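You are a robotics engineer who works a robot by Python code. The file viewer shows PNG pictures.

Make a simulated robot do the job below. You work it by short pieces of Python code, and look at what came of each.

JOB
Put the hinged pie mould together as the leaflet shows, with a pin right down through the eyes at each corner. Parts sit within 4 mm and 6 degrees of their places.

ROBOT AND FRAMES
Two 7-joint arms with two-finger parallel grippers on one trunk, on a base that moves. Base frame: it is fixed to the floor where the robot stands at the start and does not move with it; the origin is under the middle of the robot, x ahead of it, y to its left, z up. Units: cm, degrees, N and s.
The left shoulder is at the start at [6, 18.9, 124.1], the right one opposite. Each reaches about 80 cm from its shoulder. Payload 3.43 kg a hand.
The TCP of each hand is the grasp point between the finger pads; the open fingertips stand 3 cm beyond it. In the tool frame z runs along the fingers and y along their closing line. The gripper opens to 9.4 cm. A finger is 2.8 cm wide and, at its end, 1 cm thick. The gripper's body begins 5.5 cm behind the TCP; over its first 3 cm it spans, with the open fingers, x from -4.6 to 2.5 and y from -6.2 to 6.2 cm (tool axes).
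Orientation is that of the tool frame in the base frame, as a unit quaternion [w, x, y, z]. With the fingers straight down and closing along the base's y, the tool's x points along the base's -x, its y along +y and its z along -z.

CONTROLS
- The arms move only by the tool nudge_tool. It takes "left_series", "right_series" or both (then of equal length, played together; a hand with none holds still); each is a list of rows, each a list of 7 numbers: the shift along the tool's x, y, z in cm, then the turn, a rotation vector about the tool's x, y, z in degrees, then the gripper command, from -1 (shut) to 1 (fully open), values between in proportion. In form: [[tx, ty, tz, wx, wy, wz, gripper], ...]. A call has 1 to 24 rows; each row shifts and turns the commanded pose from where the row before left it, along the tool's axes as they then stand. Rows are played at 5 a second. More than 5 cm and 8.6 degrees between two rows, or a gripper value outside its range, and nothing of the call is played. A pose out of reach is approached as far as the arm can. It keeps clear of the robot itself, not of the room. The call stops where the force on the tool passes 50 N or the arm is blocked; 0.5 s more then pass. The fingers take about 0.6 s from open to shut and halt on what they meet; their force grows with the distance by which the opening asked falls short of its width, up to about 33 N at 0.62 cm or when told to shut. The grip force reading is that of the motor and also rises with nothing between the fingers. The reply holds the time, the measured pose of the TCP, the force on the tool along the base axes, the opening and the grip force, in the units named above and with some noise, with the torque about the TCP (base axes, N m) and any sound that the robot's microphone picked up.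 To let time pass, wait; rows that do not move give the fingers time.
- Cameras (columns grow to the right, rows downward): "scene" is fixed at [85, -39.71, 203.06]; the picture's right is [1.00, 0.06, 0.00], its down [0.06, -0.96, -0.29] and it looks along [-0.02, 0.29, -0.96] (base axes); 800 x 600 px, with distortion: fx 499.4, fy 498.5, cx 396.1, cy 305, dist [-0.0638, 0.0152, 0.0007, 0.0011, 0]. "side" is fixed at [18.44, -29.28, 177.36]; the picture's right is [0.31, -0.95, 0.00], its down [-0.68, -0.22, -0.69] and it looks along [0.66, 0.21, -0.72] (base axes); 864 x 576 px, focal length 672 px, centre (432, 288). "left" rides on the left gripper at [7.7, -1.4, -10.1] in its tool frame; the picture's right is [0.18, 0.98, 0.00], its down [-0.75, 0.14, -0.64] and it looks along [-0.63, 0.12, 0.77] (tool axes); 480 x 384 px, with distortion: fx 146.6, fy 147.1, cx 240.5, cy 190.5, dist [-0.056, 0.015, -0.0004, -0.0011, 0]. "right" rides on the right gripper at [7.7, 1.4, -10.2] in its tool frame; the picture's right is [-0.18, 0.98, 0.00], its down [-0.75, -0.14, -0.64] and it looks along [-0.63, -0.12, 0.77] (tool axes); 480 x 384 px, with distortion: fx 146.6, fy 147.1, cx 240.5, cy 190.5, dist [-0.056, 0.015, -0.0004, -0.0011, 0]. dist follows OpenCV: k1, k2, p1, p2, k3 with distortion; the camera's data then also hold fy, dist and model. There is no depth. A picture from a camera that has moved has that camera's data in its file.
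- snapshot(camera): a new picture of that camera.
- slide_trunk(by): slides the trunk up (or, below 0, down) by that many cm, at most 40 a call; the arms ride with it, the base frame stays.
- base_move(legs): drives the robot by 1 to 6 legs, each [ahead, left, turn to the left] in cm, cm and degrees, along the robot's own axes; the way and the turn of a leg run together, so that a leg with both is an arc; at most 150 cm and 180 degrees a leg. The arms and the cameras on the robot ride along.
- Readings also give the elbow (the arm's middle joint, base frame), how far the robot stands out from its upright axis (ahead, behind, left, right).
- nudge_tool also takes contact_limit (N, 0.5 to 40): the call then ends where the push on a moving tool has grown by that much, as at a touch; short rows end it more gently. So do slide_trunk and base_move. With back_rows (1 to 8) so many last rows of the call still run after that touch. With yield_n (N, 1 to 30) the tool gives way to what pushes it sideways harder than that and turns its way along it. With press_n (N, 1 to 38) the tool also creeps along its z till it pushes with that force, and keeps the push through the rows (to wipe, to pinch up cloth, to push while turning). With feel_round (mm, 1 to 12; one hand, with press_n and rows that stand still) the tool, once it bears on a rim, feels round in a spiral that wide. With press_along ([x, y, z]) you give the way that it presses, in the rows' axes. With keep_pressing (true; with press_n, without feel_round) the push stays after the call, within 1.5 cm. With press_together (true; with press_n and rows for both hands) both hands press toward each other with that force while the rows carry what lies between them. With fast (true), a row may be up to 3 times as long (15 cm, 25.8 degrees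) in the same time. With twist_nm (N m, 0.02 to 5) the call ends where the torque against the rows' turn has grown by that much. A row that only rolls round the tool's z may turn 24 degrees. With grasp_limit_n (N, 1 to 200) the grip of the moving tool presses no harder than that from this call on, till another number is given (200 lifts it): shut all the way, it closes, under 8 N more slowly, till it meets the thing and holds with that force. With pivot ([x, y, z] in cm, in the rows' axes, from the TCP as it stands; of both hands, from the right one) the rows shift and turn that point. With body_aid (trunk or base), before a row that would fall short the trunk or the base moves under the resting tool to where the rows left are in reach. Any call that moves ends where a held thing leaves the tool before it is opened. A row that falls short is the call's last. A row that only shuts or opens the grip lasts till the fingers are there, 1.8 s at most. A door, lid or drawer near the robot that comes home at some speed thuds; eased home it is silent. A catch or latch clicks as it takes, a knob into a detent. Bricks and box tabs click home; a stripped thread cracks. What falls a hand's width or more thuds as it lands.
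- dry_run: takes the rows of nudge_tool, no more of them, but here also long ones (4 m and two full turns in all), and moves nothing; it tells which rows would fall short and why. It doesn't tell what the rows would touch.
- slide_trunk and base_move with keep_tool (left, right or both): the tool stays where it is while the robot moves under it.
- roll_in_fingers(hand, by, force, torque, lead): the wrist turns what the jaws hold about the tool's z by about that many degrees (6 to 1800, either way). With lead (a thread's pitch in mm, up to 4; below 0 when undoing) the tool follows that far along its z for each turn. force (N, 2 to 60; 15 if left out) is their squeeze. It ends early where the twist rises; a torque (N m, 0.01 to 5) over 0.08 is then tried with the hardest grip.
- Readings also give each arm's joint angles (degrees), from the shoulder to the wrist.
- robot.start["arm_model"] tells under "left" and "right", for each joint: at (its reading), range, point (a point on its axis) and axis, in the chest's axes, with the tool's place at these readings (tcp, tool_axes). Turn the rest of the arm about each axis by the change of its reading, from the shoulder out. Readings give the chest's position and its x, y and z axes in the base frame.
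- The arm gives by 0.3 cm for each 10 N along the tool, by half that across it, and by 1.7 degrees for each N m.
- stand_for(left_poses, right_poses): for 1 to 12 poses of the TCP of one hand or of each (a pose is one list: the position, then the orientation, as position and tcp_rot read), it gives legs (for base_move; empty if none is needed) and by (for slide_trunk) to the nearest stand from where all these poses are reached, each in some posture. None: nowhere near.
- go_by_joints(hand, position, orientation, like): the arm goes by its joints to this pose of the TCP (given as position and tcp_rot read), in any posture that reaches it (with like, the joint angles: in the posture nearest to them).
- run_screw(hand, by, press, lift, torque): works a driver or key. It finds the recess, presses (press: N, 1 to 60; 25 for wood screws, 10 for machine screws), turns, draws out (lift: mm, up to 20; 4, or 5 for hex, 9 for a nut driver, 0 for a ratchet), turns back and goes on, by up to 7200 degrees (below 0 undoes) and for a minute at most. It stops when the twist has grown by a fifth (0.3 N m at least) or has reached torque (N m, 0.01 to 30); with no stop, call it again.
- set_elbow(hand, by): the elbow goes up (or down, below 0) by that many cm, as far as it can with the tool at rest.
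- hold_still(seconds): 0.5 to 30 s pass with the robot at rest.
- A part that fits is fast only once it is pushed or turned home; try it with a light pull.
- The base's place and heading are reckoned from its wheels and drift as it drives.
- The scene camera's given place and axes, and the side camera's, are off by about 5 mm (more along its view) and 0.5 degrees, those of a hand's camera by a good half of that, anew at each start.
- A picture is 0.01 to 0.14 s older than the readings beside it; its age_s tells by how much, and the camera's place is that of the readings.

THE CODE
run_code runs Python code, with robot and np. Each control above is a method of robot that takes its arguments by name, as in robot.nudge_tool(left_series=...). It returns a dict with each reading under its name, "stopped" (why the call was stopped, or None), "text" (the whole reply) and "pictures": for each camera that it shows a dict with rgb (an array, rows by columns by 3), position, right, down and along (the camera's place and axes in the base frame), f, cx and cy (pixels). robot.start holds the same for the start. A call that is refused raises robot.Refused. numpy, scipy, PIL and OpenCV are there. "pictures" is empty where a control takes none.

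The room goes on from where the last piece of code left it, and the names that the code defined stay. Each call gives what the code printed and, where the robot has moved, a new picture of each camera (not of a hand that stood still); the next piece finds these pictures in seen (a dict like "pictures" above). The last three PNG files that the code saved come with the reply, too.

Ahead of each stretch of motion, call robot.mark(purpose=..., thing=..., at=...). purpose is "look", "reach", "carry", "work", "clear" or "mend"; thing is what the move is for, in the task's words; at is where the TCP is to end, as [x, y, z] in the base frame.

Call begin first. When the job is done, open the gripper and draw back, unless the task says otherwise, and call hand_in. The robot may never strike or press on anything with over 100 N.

Request:
begin()

```text
The code runs in /workdir/runs/start0.
t: 0.0
left_position: [37.92, 16.61, 121.51]
left_tcp_rot: [0.0, 0.0, 1.0, -0.001]
left_ft_force: [0.1, 0.8, 0.0]
left_wrist_torque: [0.0, 0.02, -0.01]
left_opening: 9.4
left_grip_force: 0.1
left_joint angles: [-3.9, 6.2, 3.4, 115.8, 0.0, 54.6, 3.9]
left_elbow: [13.41, 18.28, 154.69]
right_position: [32.71, -12.22, 119.68]
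right_tcp_rot: [-0.001, 0.0, 1.0, -0.001]
right_ft_force: [0.3, -0.6, -0.3]
right_wrist_torque: [0.02, -0.02, -0.01]
right_opening: 9.4
right_grip_force: 0.0
right_joint angles: [-13.9, -3.0, 10.6, 123.0, 0.0, 49.4, 13.9]
right_elbow: [10.49, -17.74, 155.13]
trunk travel left (down, up): [-81.3, 17.7]
robot x, y, heading: [-0.06, -0.01, -0.2]
stands out: [42.5, 23.0, 25.9, 26.8]
chest position: [0.17, 0.04, 123.96]
chest axes: [[1.0, 0.0, -0.0008], [0.0, 1.0, -0.0001], [0.0008, 0.0001, 1.0]]
at 0 s; pictures: scene, right, left, side
```

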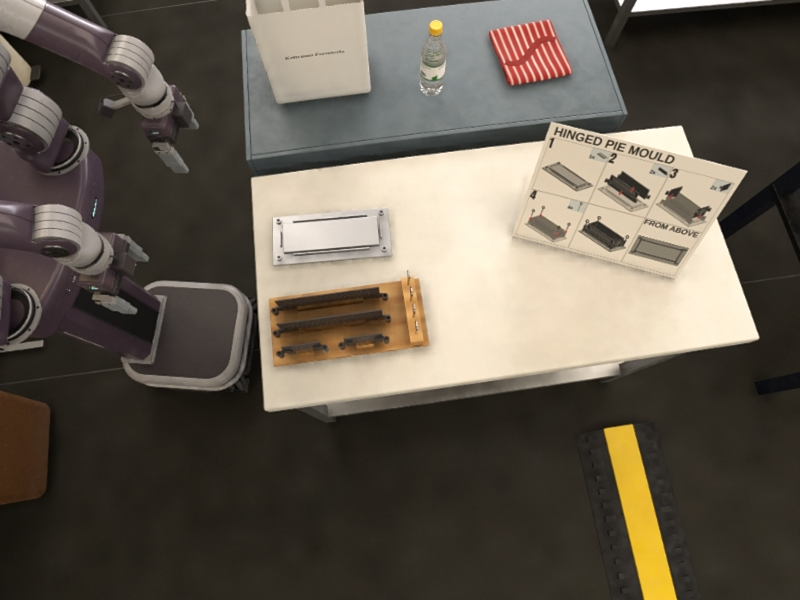

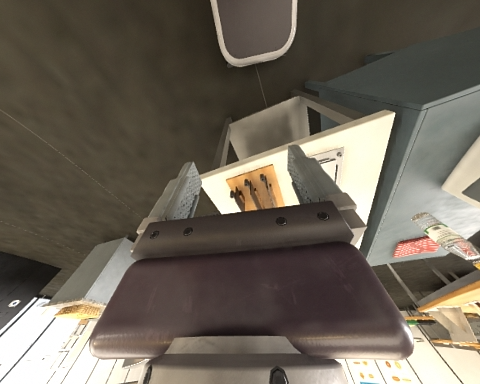

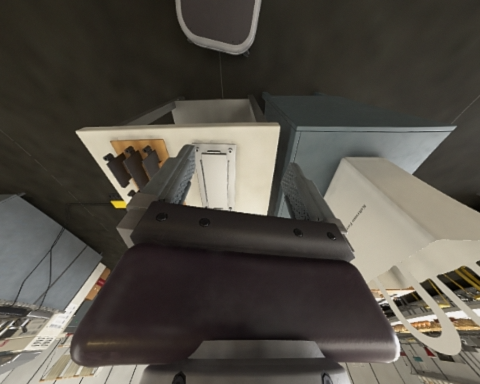

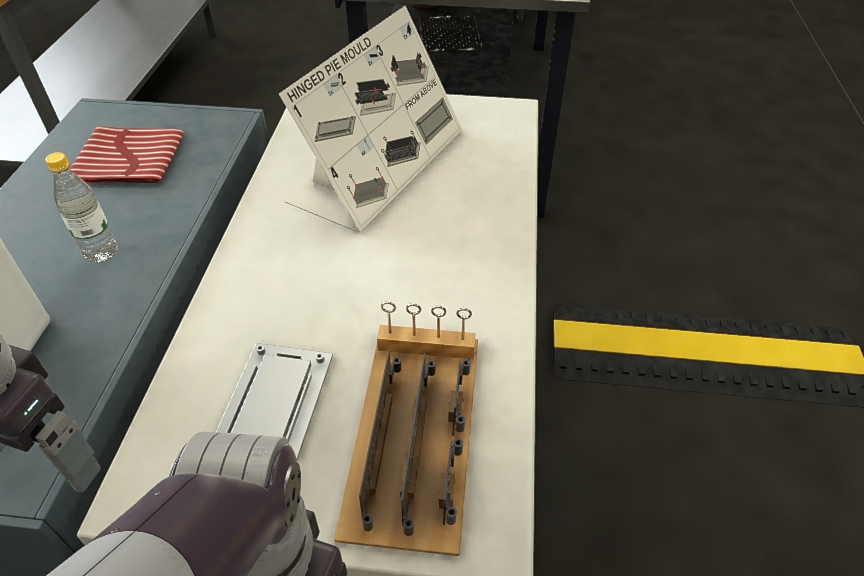

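```python
from PIL import Image
import cv2
P=robot.start['pictures']
print(robot.start.keys())
for k,v in P.items(): print(k,{a:(b if a!='rgb' else b.shape) for a,b in v.items()})
def crop(img,box,s,name):
    im=Image.fromarray(img).crop(box); im=im.resize((int(im.width*s),int(im.height*s)),Image.BICUBIC); im.save(name)
crop(P['scene']['rgb'],(505,115,755,285),6,'a.png')
crop(P['scene']['rgb'],(255,195,445,375),7,'b.png')
crop(P['side']['rgb'],(200,285,500,570),5,'c.png')
print(robot.start['arm_model'])
```

```text
dict_keys(['stopped', 'text', 't', 'left_position', 'left_tcp_rot', 'left_ft_force', 'left_wrist_torque', 'left_opening', 'left_grip_force', 'left_joint angles', 'left_elbow', 'right_position', 'right_tcp_rot', 'right_ft_force', 'right_wrist_torque', 'right_opening', 'right_grip_force', 'right_joint angles', 'right_elbow', 'trunk travel left (down, up)', 'robot x, y, heading', 'stands out', 'chest position', 'chest axes', 'pictures', 'arm_model'])
scene {'position': array([ 85.  , -39.71, 203.06]), 'right': array([0.9983, 0.0591, 0.    ]), 'down': array([ 0.0566, -0.9562, -0.2871]), 'along': array([-0.017 ,  0.2866, -0.9579]), 'f': 499.4, 'cx': 396.1, 'cy': 305.0, 'fy': 498.5, 'dist': array([-0.0638,  0.0152,  0.0007,  0.0011,  0.    ]), 'model': 'radial', 'age_s': 0.046, 'rgb': (600, 800, 3)}
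right {'position': array([ 25.06, -10.82, 129.84]), 'right': array([ 1.842e-01,  9.829e-01, -5.000e-04]), 'down': array([ 0.754 , -0.141 ,  0.6415]), 'along': array([ 0.6305, -0.1185, -0.7671]), 'f': 146.6, 'cx': 240.5, 'cy': 190.5, 'fy': 147.1, 'dist': array([-0.056 ,  0.015 , -0.0004, -0.0011,  0.    ]), 'model': 'radial', 'age_s': 0.029, 'rgb': (384, 480, 3)}
left {'position': array([ 30.2 ,  15.41, 131.66]), 'right': array([-1.833e-01,  9.830e-01,  3.000e-04]), 'down': array([0.7542, 0.1404, 0.6415]), 'along': array([ 0.6305,  0.1178, -0.7672]), 'f': 146.6, 'cx': 240.5, 'cy': 190.5, 'fy': 147.1, 'dist': array([-0.056 ,  0.015 , -0.0004, -0.0011,  0.    ]), 'model': 'radial', 'age_s': 0.049, 'rgb': (384, 480, 3)}
side {'position': array([ 18.44, -29.28, 177.36]), 'right': array([ 0.3074, -0.9516,  0.    ]), 'down': array([-0.6846, -0.2212, -0.6946]), 'along': array([ 0.6609,  0.2135, -0.7194]), 'f': 672.4, 'cx': 432.0, 'cy': 288.0, 'age_s': 0.035, 'rgb': (576, 864, 3)}
{'left': {'at': [-3.92, 6.19, 3.38, 115.83, -0.01, 54.61, 3.92], 'range': [[-129.0, 129.0], [-18.0, 155.0], [-26.0, 95.0], [2.0, 147.0], [-164.0, 164.0], [-115.0, 55.0], [-172.0, 172.0]], 'point': [[5.91, 18.87, -9.95], [5.9, 18.87, 0.05], [7.59, 18.75, 15.83], [13.62, 18.34, 30.92], [22.67, 17.72, 28.74], [37.64, 16.7, 18.1], [37.64, 16.7, 11.1]], 'axis': [[-0.0008, -0.0001, 1.0], [0.0683, 0.9977, 0.0001], [0.0683, 0.9977, 0.0001], [0.0683, 0.9977, 0.0001], [-0.8138, 0.0557, 0.5785], [0.0684, 0.9977, 0.0002], [-0.0008, -0.0002, 1.0]], 'slides': [False, False, False, False, False, False, False], 'tcp': [37.65, 16.7, -2.4], 'tool_axes': [[-1.0, 0.0, -0.0008], [0.0, 1.0, 0.0002], [0.0008, 0.0002, -1.0]]}, 'right': {'at': [-13.93, -3.01, 10.6, 123.01, 0.0, 49.4, 13.92], 'range': [[-129.0, 129.0], [-18.0, 155.0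], [-26.0, 95.0], [2.0, 147.0], [-164.0, 164.0], [-115.0, 55.0], [-172.0, 172.0]], 'point': [[5.91, -18.89, -9.96], [5.9, -18.89, 0.04], [5.08, -19.1, 15.9], [10.44, -17.76, 31.18], [19.01, -15.64, 28.19], [32.57, -12.28, 16.23], [32.58, -12.28, 9.23]], 'axis': [[0.0008, 0.0001, -1.0], [-0.2407, 0.9706, -0.0001], [-0.2407, 0.9706, -0.0001], [-0.2407, 0.9706, -0.0001], [0.7374, 0.1828, -0.6503], [-0.2407, 0.9706, -0.0001], [0.0007, 0.0001, -1.0]], 'slides': [False, False, False, False, False, False, False], 'tcp': [32.59, -12.28, -4.27], 'tool_axes': [[-1.0, -0.0001, -0.0007], [-0.0001, 1.0, 0.0001], [0.0007, 0.0001, -1.0]]}}
at 0 s; pictures: a.png, b.png, c.png
```

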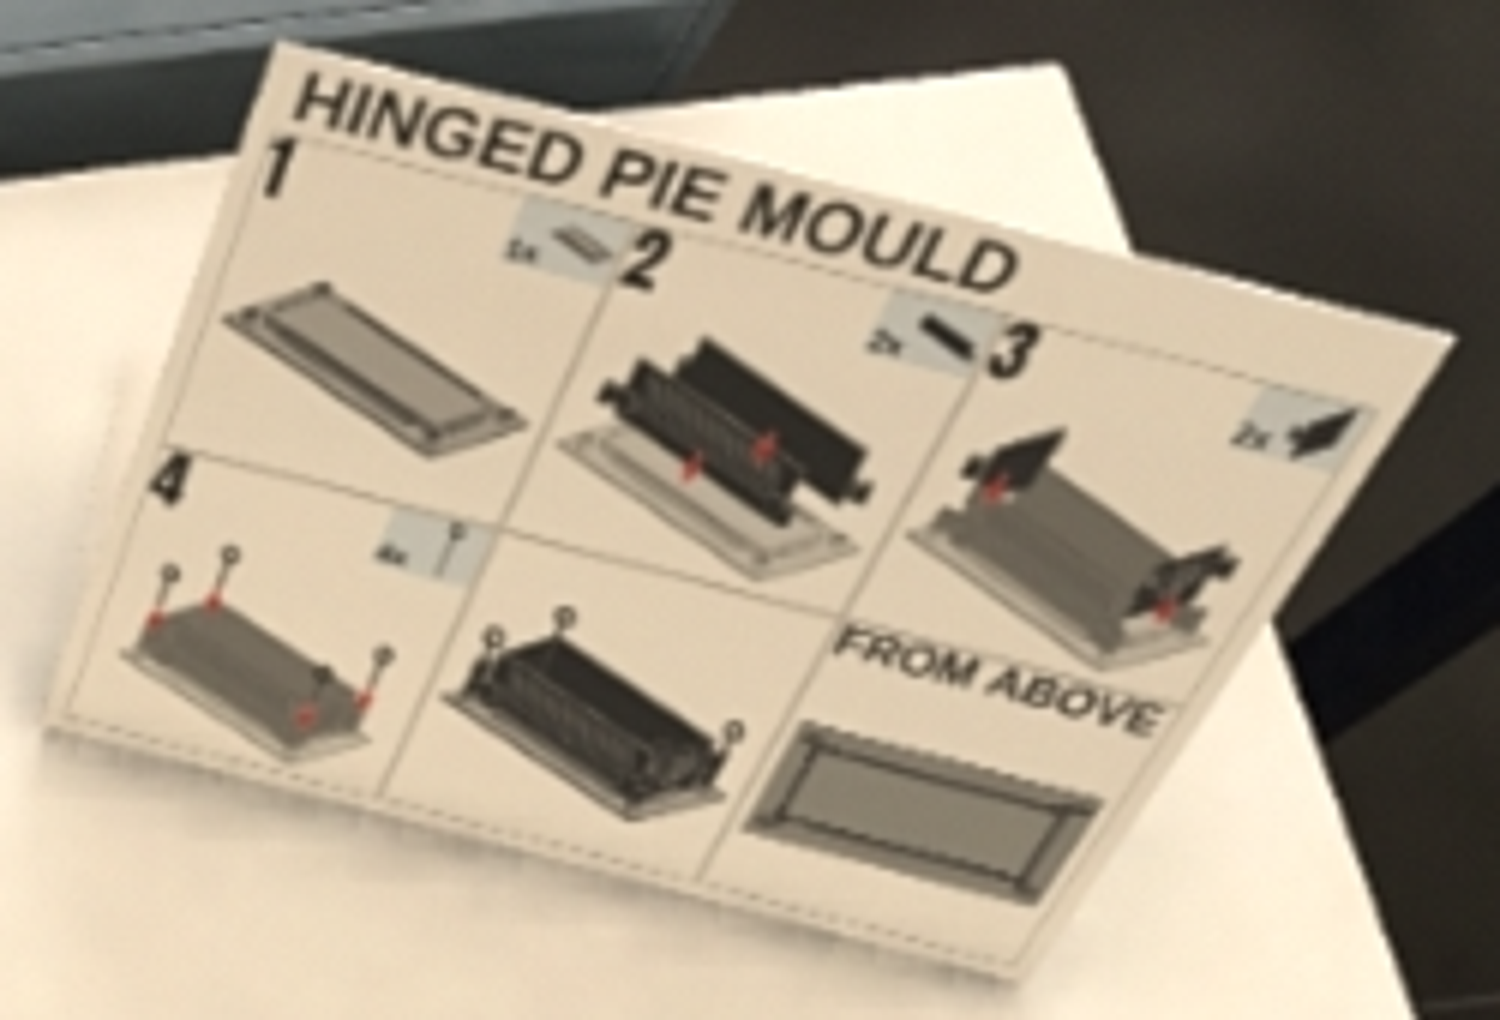

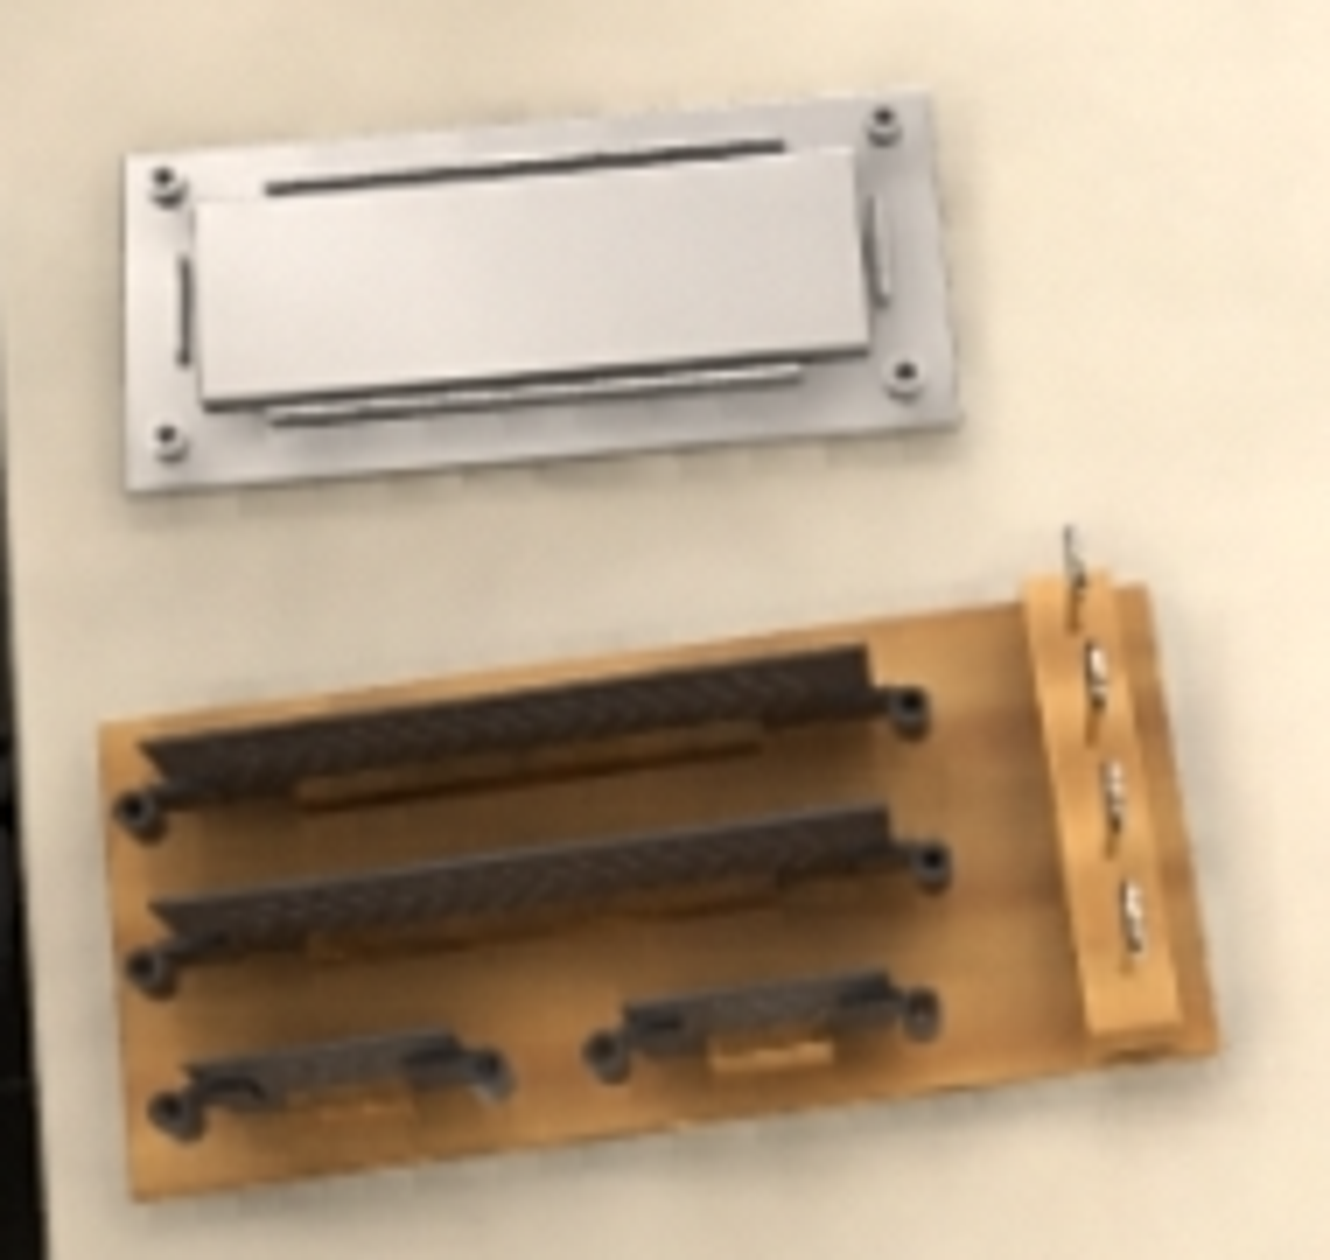

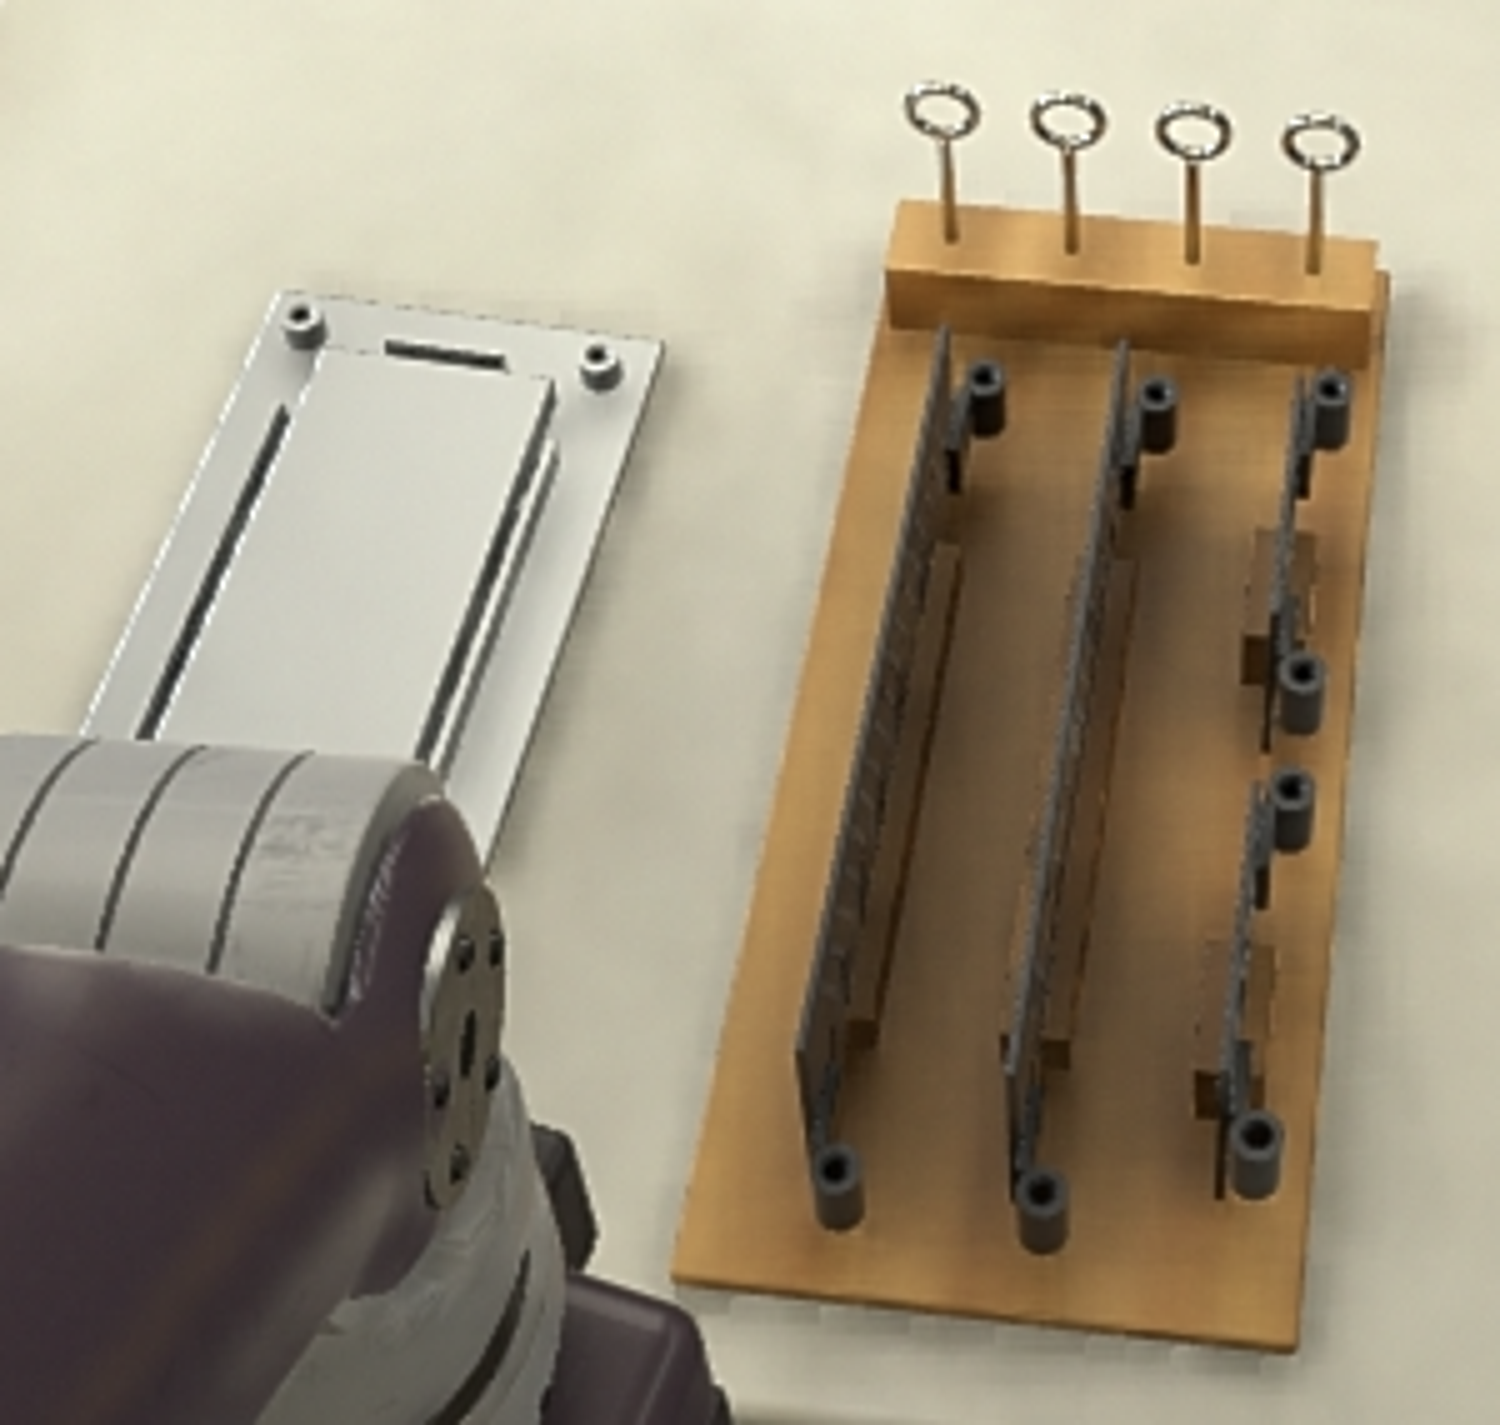

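```python
import time
def snap(cam,n=1):
    acc=None
    for i in range(n):
        r=robot.snapshot(camera=cam); p=r['pictures'][cam]
        acc=p['rgb'].astype(float) if acc is None else acc+p['rgb']
    p=dict(p); p['rgbf']=acc/n; p['rgb']=np.clip(acc/n+.5,0,255).astype(np.uint8); return p
t0=time.time()
S0=snap('scene',8); D0=snap('side',8); L0=snap('left',4); R0=snap('right',4)
print(time.time()-t0)
def Kd(p):
    K=np.array([[p['f'],0,p['cx']],[0,p.get('fy',p['f']),p['cy']],[0,0,1.]]); return K,np.array(p.get('dist',np.zeros(5)),float)
def camR(p): return np.array([p['right'],p['down'],p['along']],float)
def ray(p,uv):
    K,d=Kd(p); n=cv2.undistortPointsIter(np.array(uv,float).reshape(-1,1,2),K,d,None,None,(3,50,1e-9)).reshape(-1,2)
    v=np.c_[n,np.ones(len(n))]@camR(p); v/=np.linalg.norm(v,axis=1)[:,None]; return v if np.ndim(uv)>1 else v[0]
def proj(p,X):
    K,d=Kd(p); c=(np.atleast_2d(X)-p['position'])@camR(p).T
    x=c[:,0]/c[:,2];y=c[:,1]/c[:,2];r2=x*x+y*y;k=1+d[0]*r2+d[1]*r2*r2+d[4]*r2**3
    xd=x*k+2*d[2]*x*y+d[3]*(r2+2*x*x); yd=y*k+d[2]*(r2+2*y*y)+2*d[3]*x*y
    o=np.c_[K[0,0]*xd+K[0,2],K[1,1]*yd+K[1,2]]; return o if np.ndim(X)>1 else o[0]
def onz(p,uv,z):
    v=ray(p,uv); return p['position']+v*((z-p['position'][2])/v[...,2])[...,None]
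def tri(obs):
    A=np.zeros((3,3));b=np.zeros(3)
    for p,uv in obs:
        v=ray(p,uv);M=np.eye(3)-np.outer(v,v);A+=M;b+=M@p['position']
    X=np.linalg.solve(A,b); return X,[np.round(proj(p,X)-uv,1) for p,uv in obs]
from PIL import ImageDraw
def view(p,box,s,name,pts=None,lines=None,grid=10,gamma=1.0):
    img=p['rgb'] if gamma==1 else (255*((p.get('rgbf',p['rgb'])/255.)**gamma)).astype(np.uint8)
    box=[int(b) for b in box]
    im=Image.fromarray(img).crop(box); im=im.resize((int(im.width*s),int(im.height*s)),Image.BICUBIC)
    d=ImageDraw.Draw(im); f=lambda u,v:((u-box[0]+.5)*s,(v-box[1]+.5)*s)
    if grid:
        for u in range(-(-box[0]//grid)*grid,box[2],grid):
            x,_=f(u,0); d.line([x,0,x,8],fill=(255,0,0)); d.text((x+2,8),str(u),fill=(255,0,0))
            for v in range(-(-box[1]//grid)*grid,box[3],grid):
                x,y=f(u,v); d.line([x-1,y,x+1,y],fill=(255,0,0));d.line([x,y-1,x,y+1],fill=(255,0,0))
        for v in range(-(-box[1]//grid)*grid,box[3],grid):
            _,y=f(0,v); d.line([0,y,8,y],fill=(255,0,0)); d.text((10,y-5),str(v),fill=(255,0,0))
    if pts is not None:
        for u,v in proj(p,np.atleast_2d(pts)):
            x,y=f(u,v); d.line([x-4,y,x+4,y],fill=(0,255,0));d.line([x,y-4,x,y+4],fill=(0,255,0))
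    if lines is not None:
        for L in lines:
            col=(0,255,0)
            if isinstance(L,tuple): L,col=L
            L=np.array(L,float); Q=np.vstack([np.linspace(L[i],L[i+1],8) for i in range(len(L)-1)])
            c=(Q-p['position'])@camR(p).T
            Q=Q[c[:,2]>0.3*np.linalg.norm(c,axis=1)]
            if len(Q)>1: d.line([f(u,v) for u,v in proj(p,Q)],fill=col)
    if name: im.save(name)
    return im
np.set_printoptions(precision=2,suppress=True,linewidth=150)
view(S0,(262,200,402,275),11,'a.png')
view(S0,(262,265,437,375),9,'b.png',gamma=.7)
view(D0,(240,290,490,410),6,'c.png',gamma=.8)
```

```text
18.132129192352295
at 0 s; pictures: a.png, b.png, c.png
```

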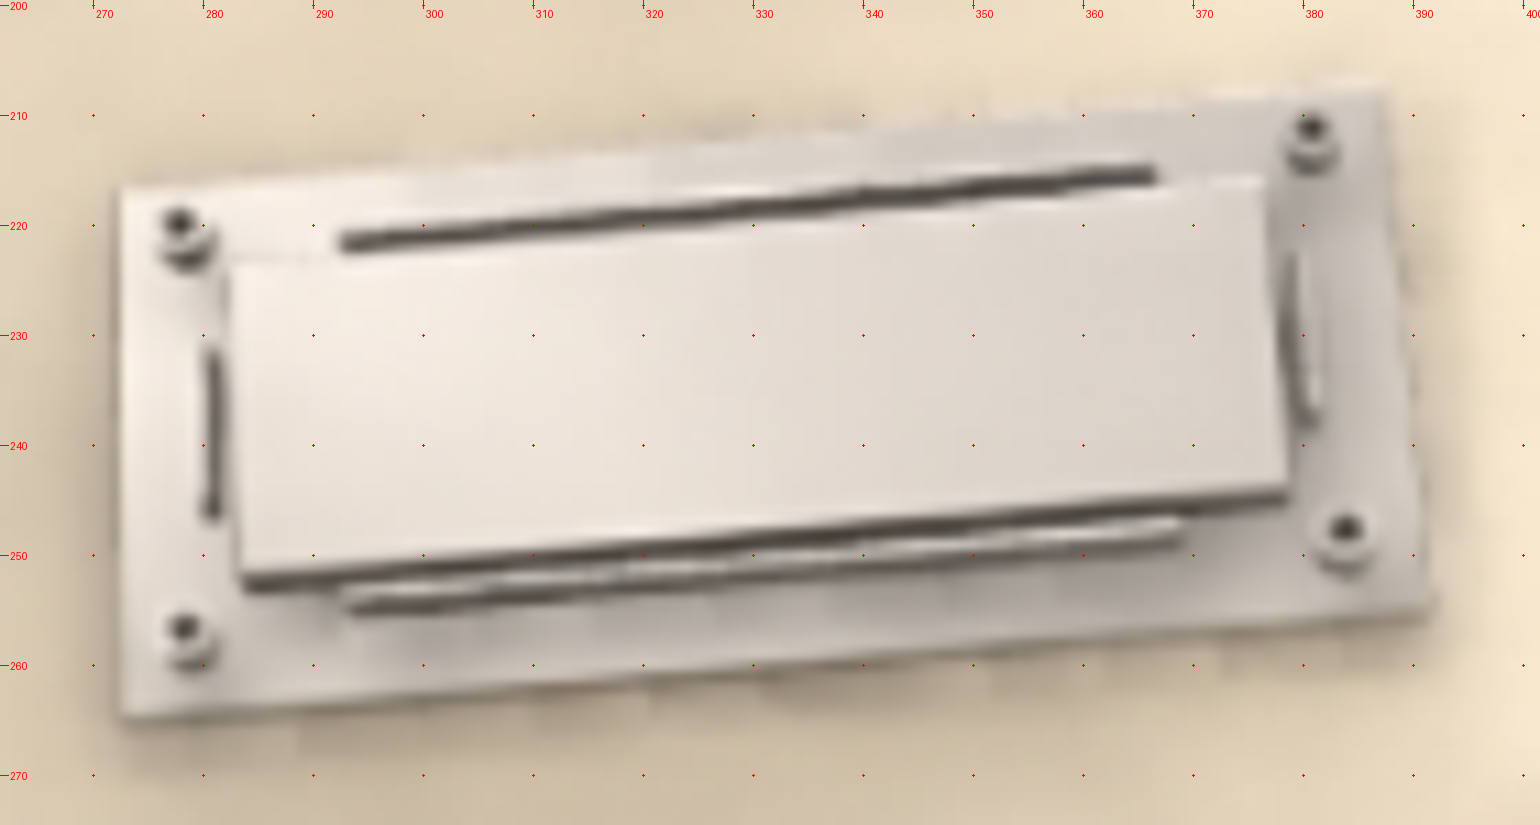

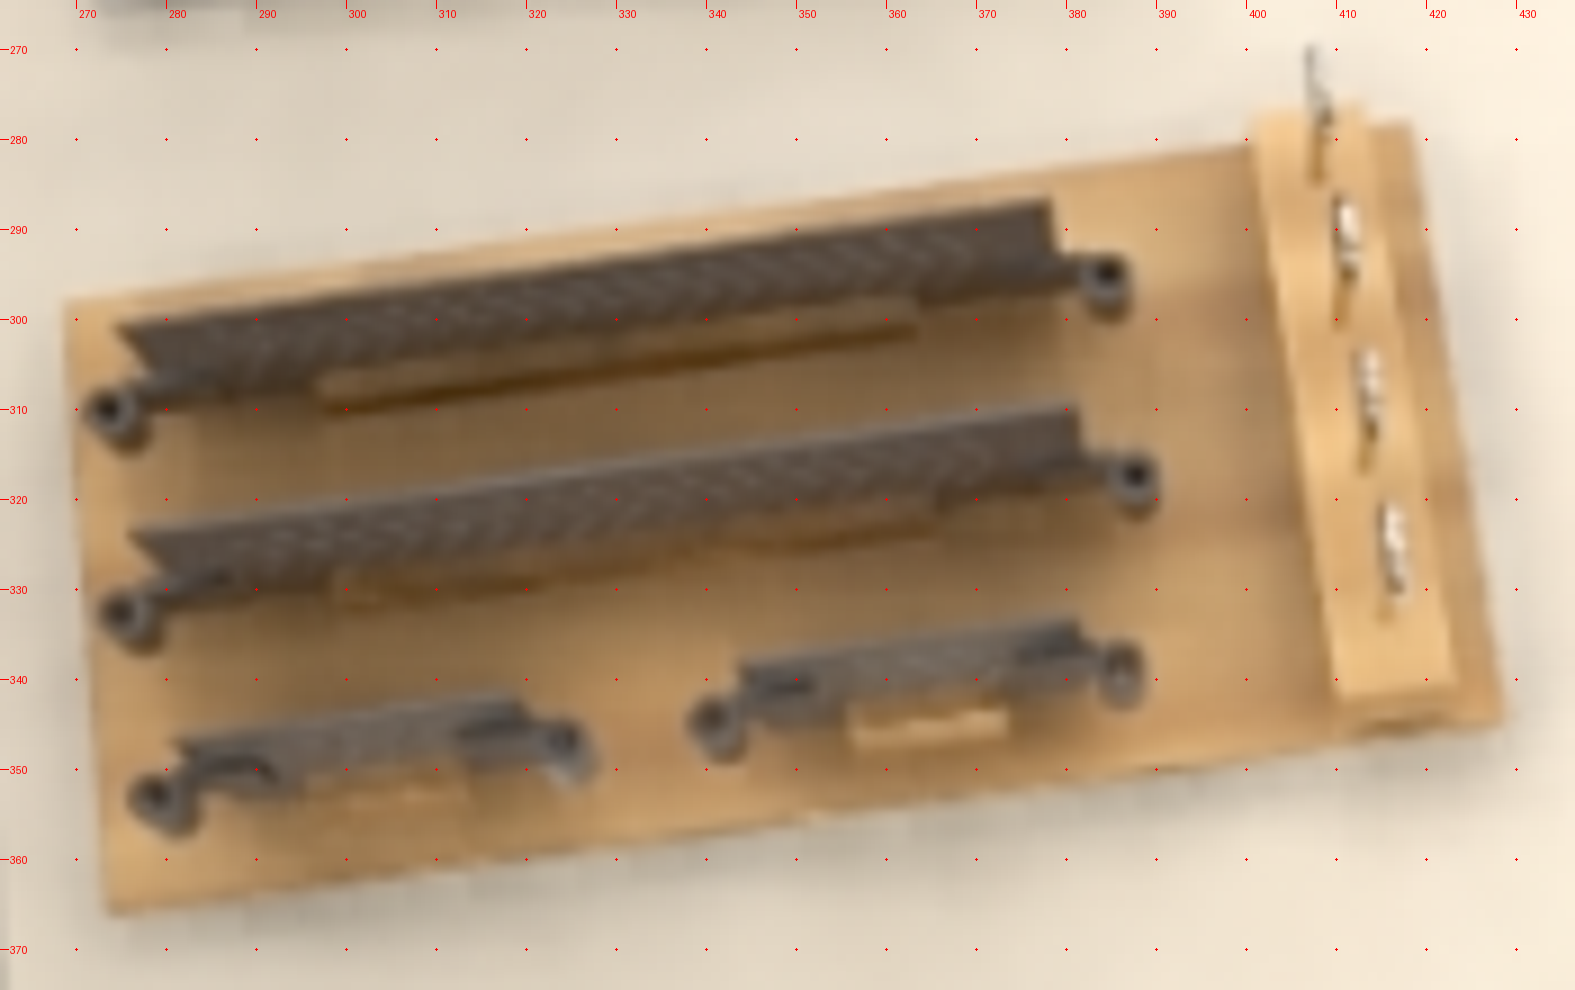

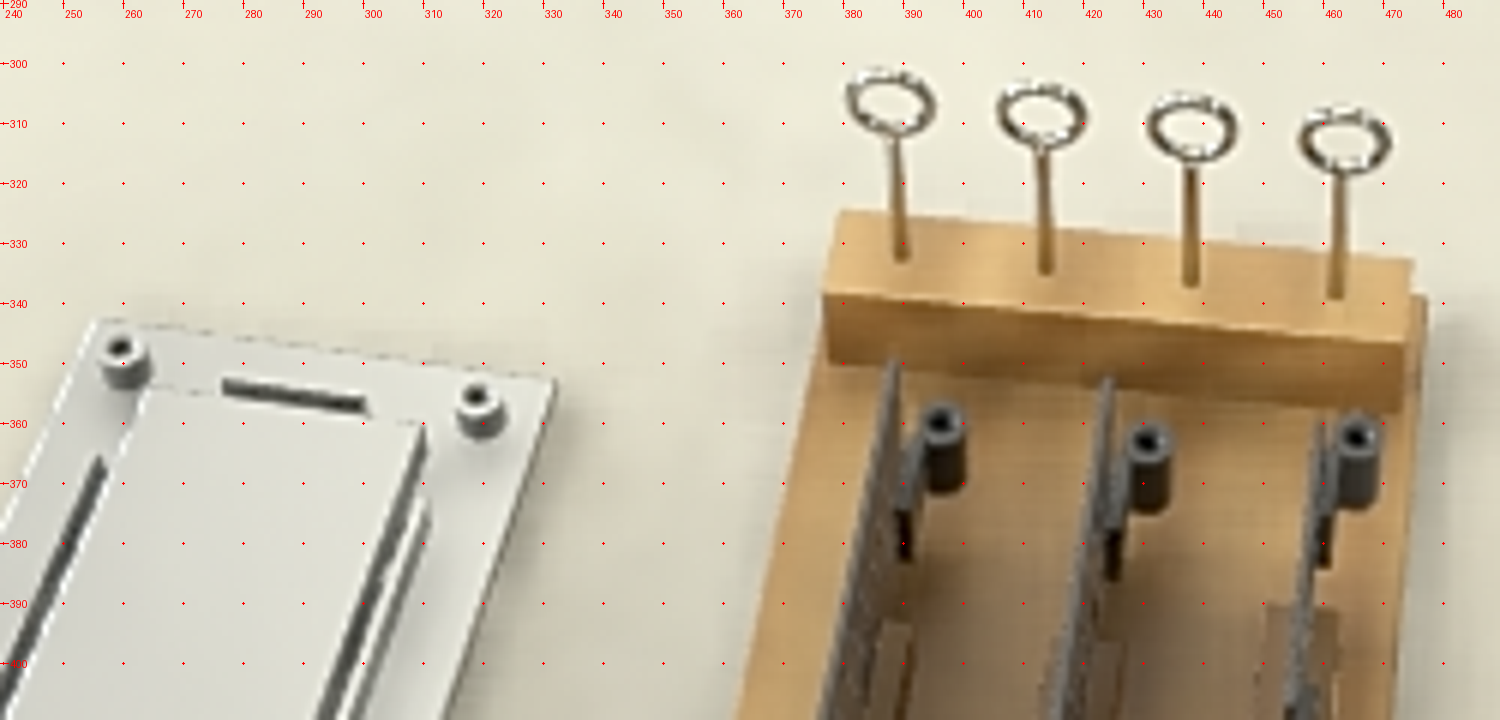

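```python
view(D0,(325,385,490,562),8,'a.png',gamma=.65)
view(S0,(520,140,730,275),8,'b.png',gamma=.7,grid=0)
view(D0,(300,20,470,215),7,'c.png',gamma=.7,grid=0)
def dark(p,uv,r=2.2,it=4):
    g=p.get('rgbf',p['rgb']).astype(float).mean(2); u,v=uv
    for i in range(it):
        x0,y0=int(u)-10,int(v)-10
        sub=cv2.resize(g[y0:y0+21,x0:x0+21],None,fx=8,fy=8,interpolation=cv2.INTER_CUBIC)
        yy,xx=np.mgrid[0:168,0:168]; xx=(xx+.5)/8-.5+x0; yy=(yy+.5)/8-.5+y0
        m=(xx-u)**2+(yy-v)**2<r*r; lo=sub[m].min(); hi=np.percentile(sub[m],70)
        w=np.clip(hi-sub,0,None)**2*m; u=(w*xx).sum()/w.sum(); v=(w*yy).sum()/w.sum()
    return np.array([u,v])
F={'bFL':((380.8,211),(259.5,347.4)),'bFR':((384,247.6),(318.7,355.4)),
'L1f':((384.6,294.8),(396.2,359.8)),'L2f':((387.8,317.3),(430.7,363)),'S2f':((386.2,338.5),(465.5,362.3)),
'S2n':((340.6,344.5),(460,418.8)),'S1f':((324,346.8),(458,442.5)),'S1n':((279,353),(451.2,511.7)),
'L1n':((273.6,310),(366.6,518)),'L2n':((275,332.7),(408,523))}
OB={}
for k,(a,b) in F.items():
    a=dark(S0,a,1.6);b=dark(D0,b,2.5);OB[k]=(a,b)
    print(k,a,b,*tri([(S0,a),(D0,b)]))
for k,(a,b) in {'L1topf':((378.3,286.8),(388.4,349.3)),'L2topf':((381.3,309.3),(424.2,352.2)),'L1topn':((274.3,300.7),(359.5,494.5)),'L2topn':((275.5,323.8),(401.5,498.5)),'rackNL':((268.6,297.8),(334,539.5)),'rackNR':((273.2,365.8),(459.3,553.3)),'rackFR':((428.8,344.5),(477.3,338.7)),'plateFR':((391.8,255),(332,352.6)),'plateFL':((387,207.3),(255.2,342.5)),'floorFR':((378.6,243.7),(310,360)),'pin1b':((407.8,284.5),(389.7,332.5)),'pin4b':((415.3,333),(462,338.5)),'ring1':((408,274.5),(387.8,306.5)),'ring4':((416.2,325.5),(463.6,313))}.items():
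    print(k,*tri([(S0,np.array(a)),(D0,np.array(b))]))
```

```text
bFL [380.77 211.19] [259.51 347.44] [77.55 19.83 88.64] [array([-0. , -2.3]), array([3.1, 1.6])]
bFR [383.88 247.64] [318.83 355.53] [79.05  9.69 88.69] [array([ 0. , -1.9]), array([2.5, 1.3])]
L1f [384.68 294.78] [396.15 359.97] [80.2  -3.6  91.43] [array([ 0.1, -1.5]), array([1.9, 1. ])]
L2f [387.75 317.25] [430.57 363.25] [81.27 -9.05 91.44] [array([ 0.1, -1.4]), array([1.8, 0.9])]
S2f [385.91 337.89] [465.46 362.49] [ 81.25 -14.67  93.97] [array([ 0.1, -1. ]), array([1.3, 0.6])]
S2n [340.72 344.21] [460.06 419.14] [ 71.25 -16.69  93.73] [array([ 0.1, -0.8]), array([1.2, 0.6])]
S1f [324.61 346.55] [457.62 442.4 ] [ 67.64 -17.38  93.4 ] [array([ 0.1, -0.8]), array([1.2, 0.6])]
S1n [278.96 352.63] [451.47 511.94] [ 57.5  -19.45  93.27] [array([ 0.1, -0.4]), array([0.7, 0.4])]
L1n [273.57 309.89] [366.29 518.61] [54.27 -8.68 90.63] [array([ 0.1, -1.2]), array([1.9, 1. ])]
L2n [274.9  332.56] [407.75 523.24] [ 55.33 -14.19  90.74] [array([ 0.1, -1. ]), array([1.6, 0.8])]
L1topf [78.8  -3.05 95.57] [array([ 0.1, -1.7]), array([2.3, 1.1])]
L2topf [79.86 -8.47 95.74] [array([ 0.1, -1.4]), array([1.8, 0.9])]
L1topn [55.31 -7.64 94.88] [array([ 0.1, -1.3]), array([2., 1.])]
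L2topn [ 56.37 -13.12  95.14] [array([ 0.1, -1.2]), array([2., 1.])]
rackNL [51.64 -4.69 86.97] [array([ 0.1, -1.1]), array([1.8, 0.9])]
rackNR [ 55.02 -21.49  87.2 ] [array([ 0.1, -0.7]), array([1.1, 0.6])]
rackFR [ 91.22 -14.24  88.11] [array([ 0.1, -1.3]), array([1.6, 0.7])]
plateFR [81.09  8.33 87.54] [array([ 0.1, -2. ]), array([2.6, 1.3])]
plateFL [79.   21.62 87.58] [array([-0. , -2.4]), array([3.2, 1.6])]
floorFR [77.67 10.64 88.79] [array([ 0. , -1.9]), array([2.6, 1.3])]
pin1b [85.48 -0.57 91.16] [array([ 0.1, -1.7]), array([2.2, 1.1])]
pin4b [ 87.84 -12.4   91.34] [array([ 0.1, -1.4]), array([1.8, 0.9])]
ring1 [85.37 -0.54 97.75] [array([ 0.1, -1.5]), array([1.9, 1. ])]
ring4 [ 87.78 -12.37  97.78] [array([ 0.1, -1. ]), array([1.3, 0.6])]
at 0 s; pictures: a.png, b.png, c.png
```

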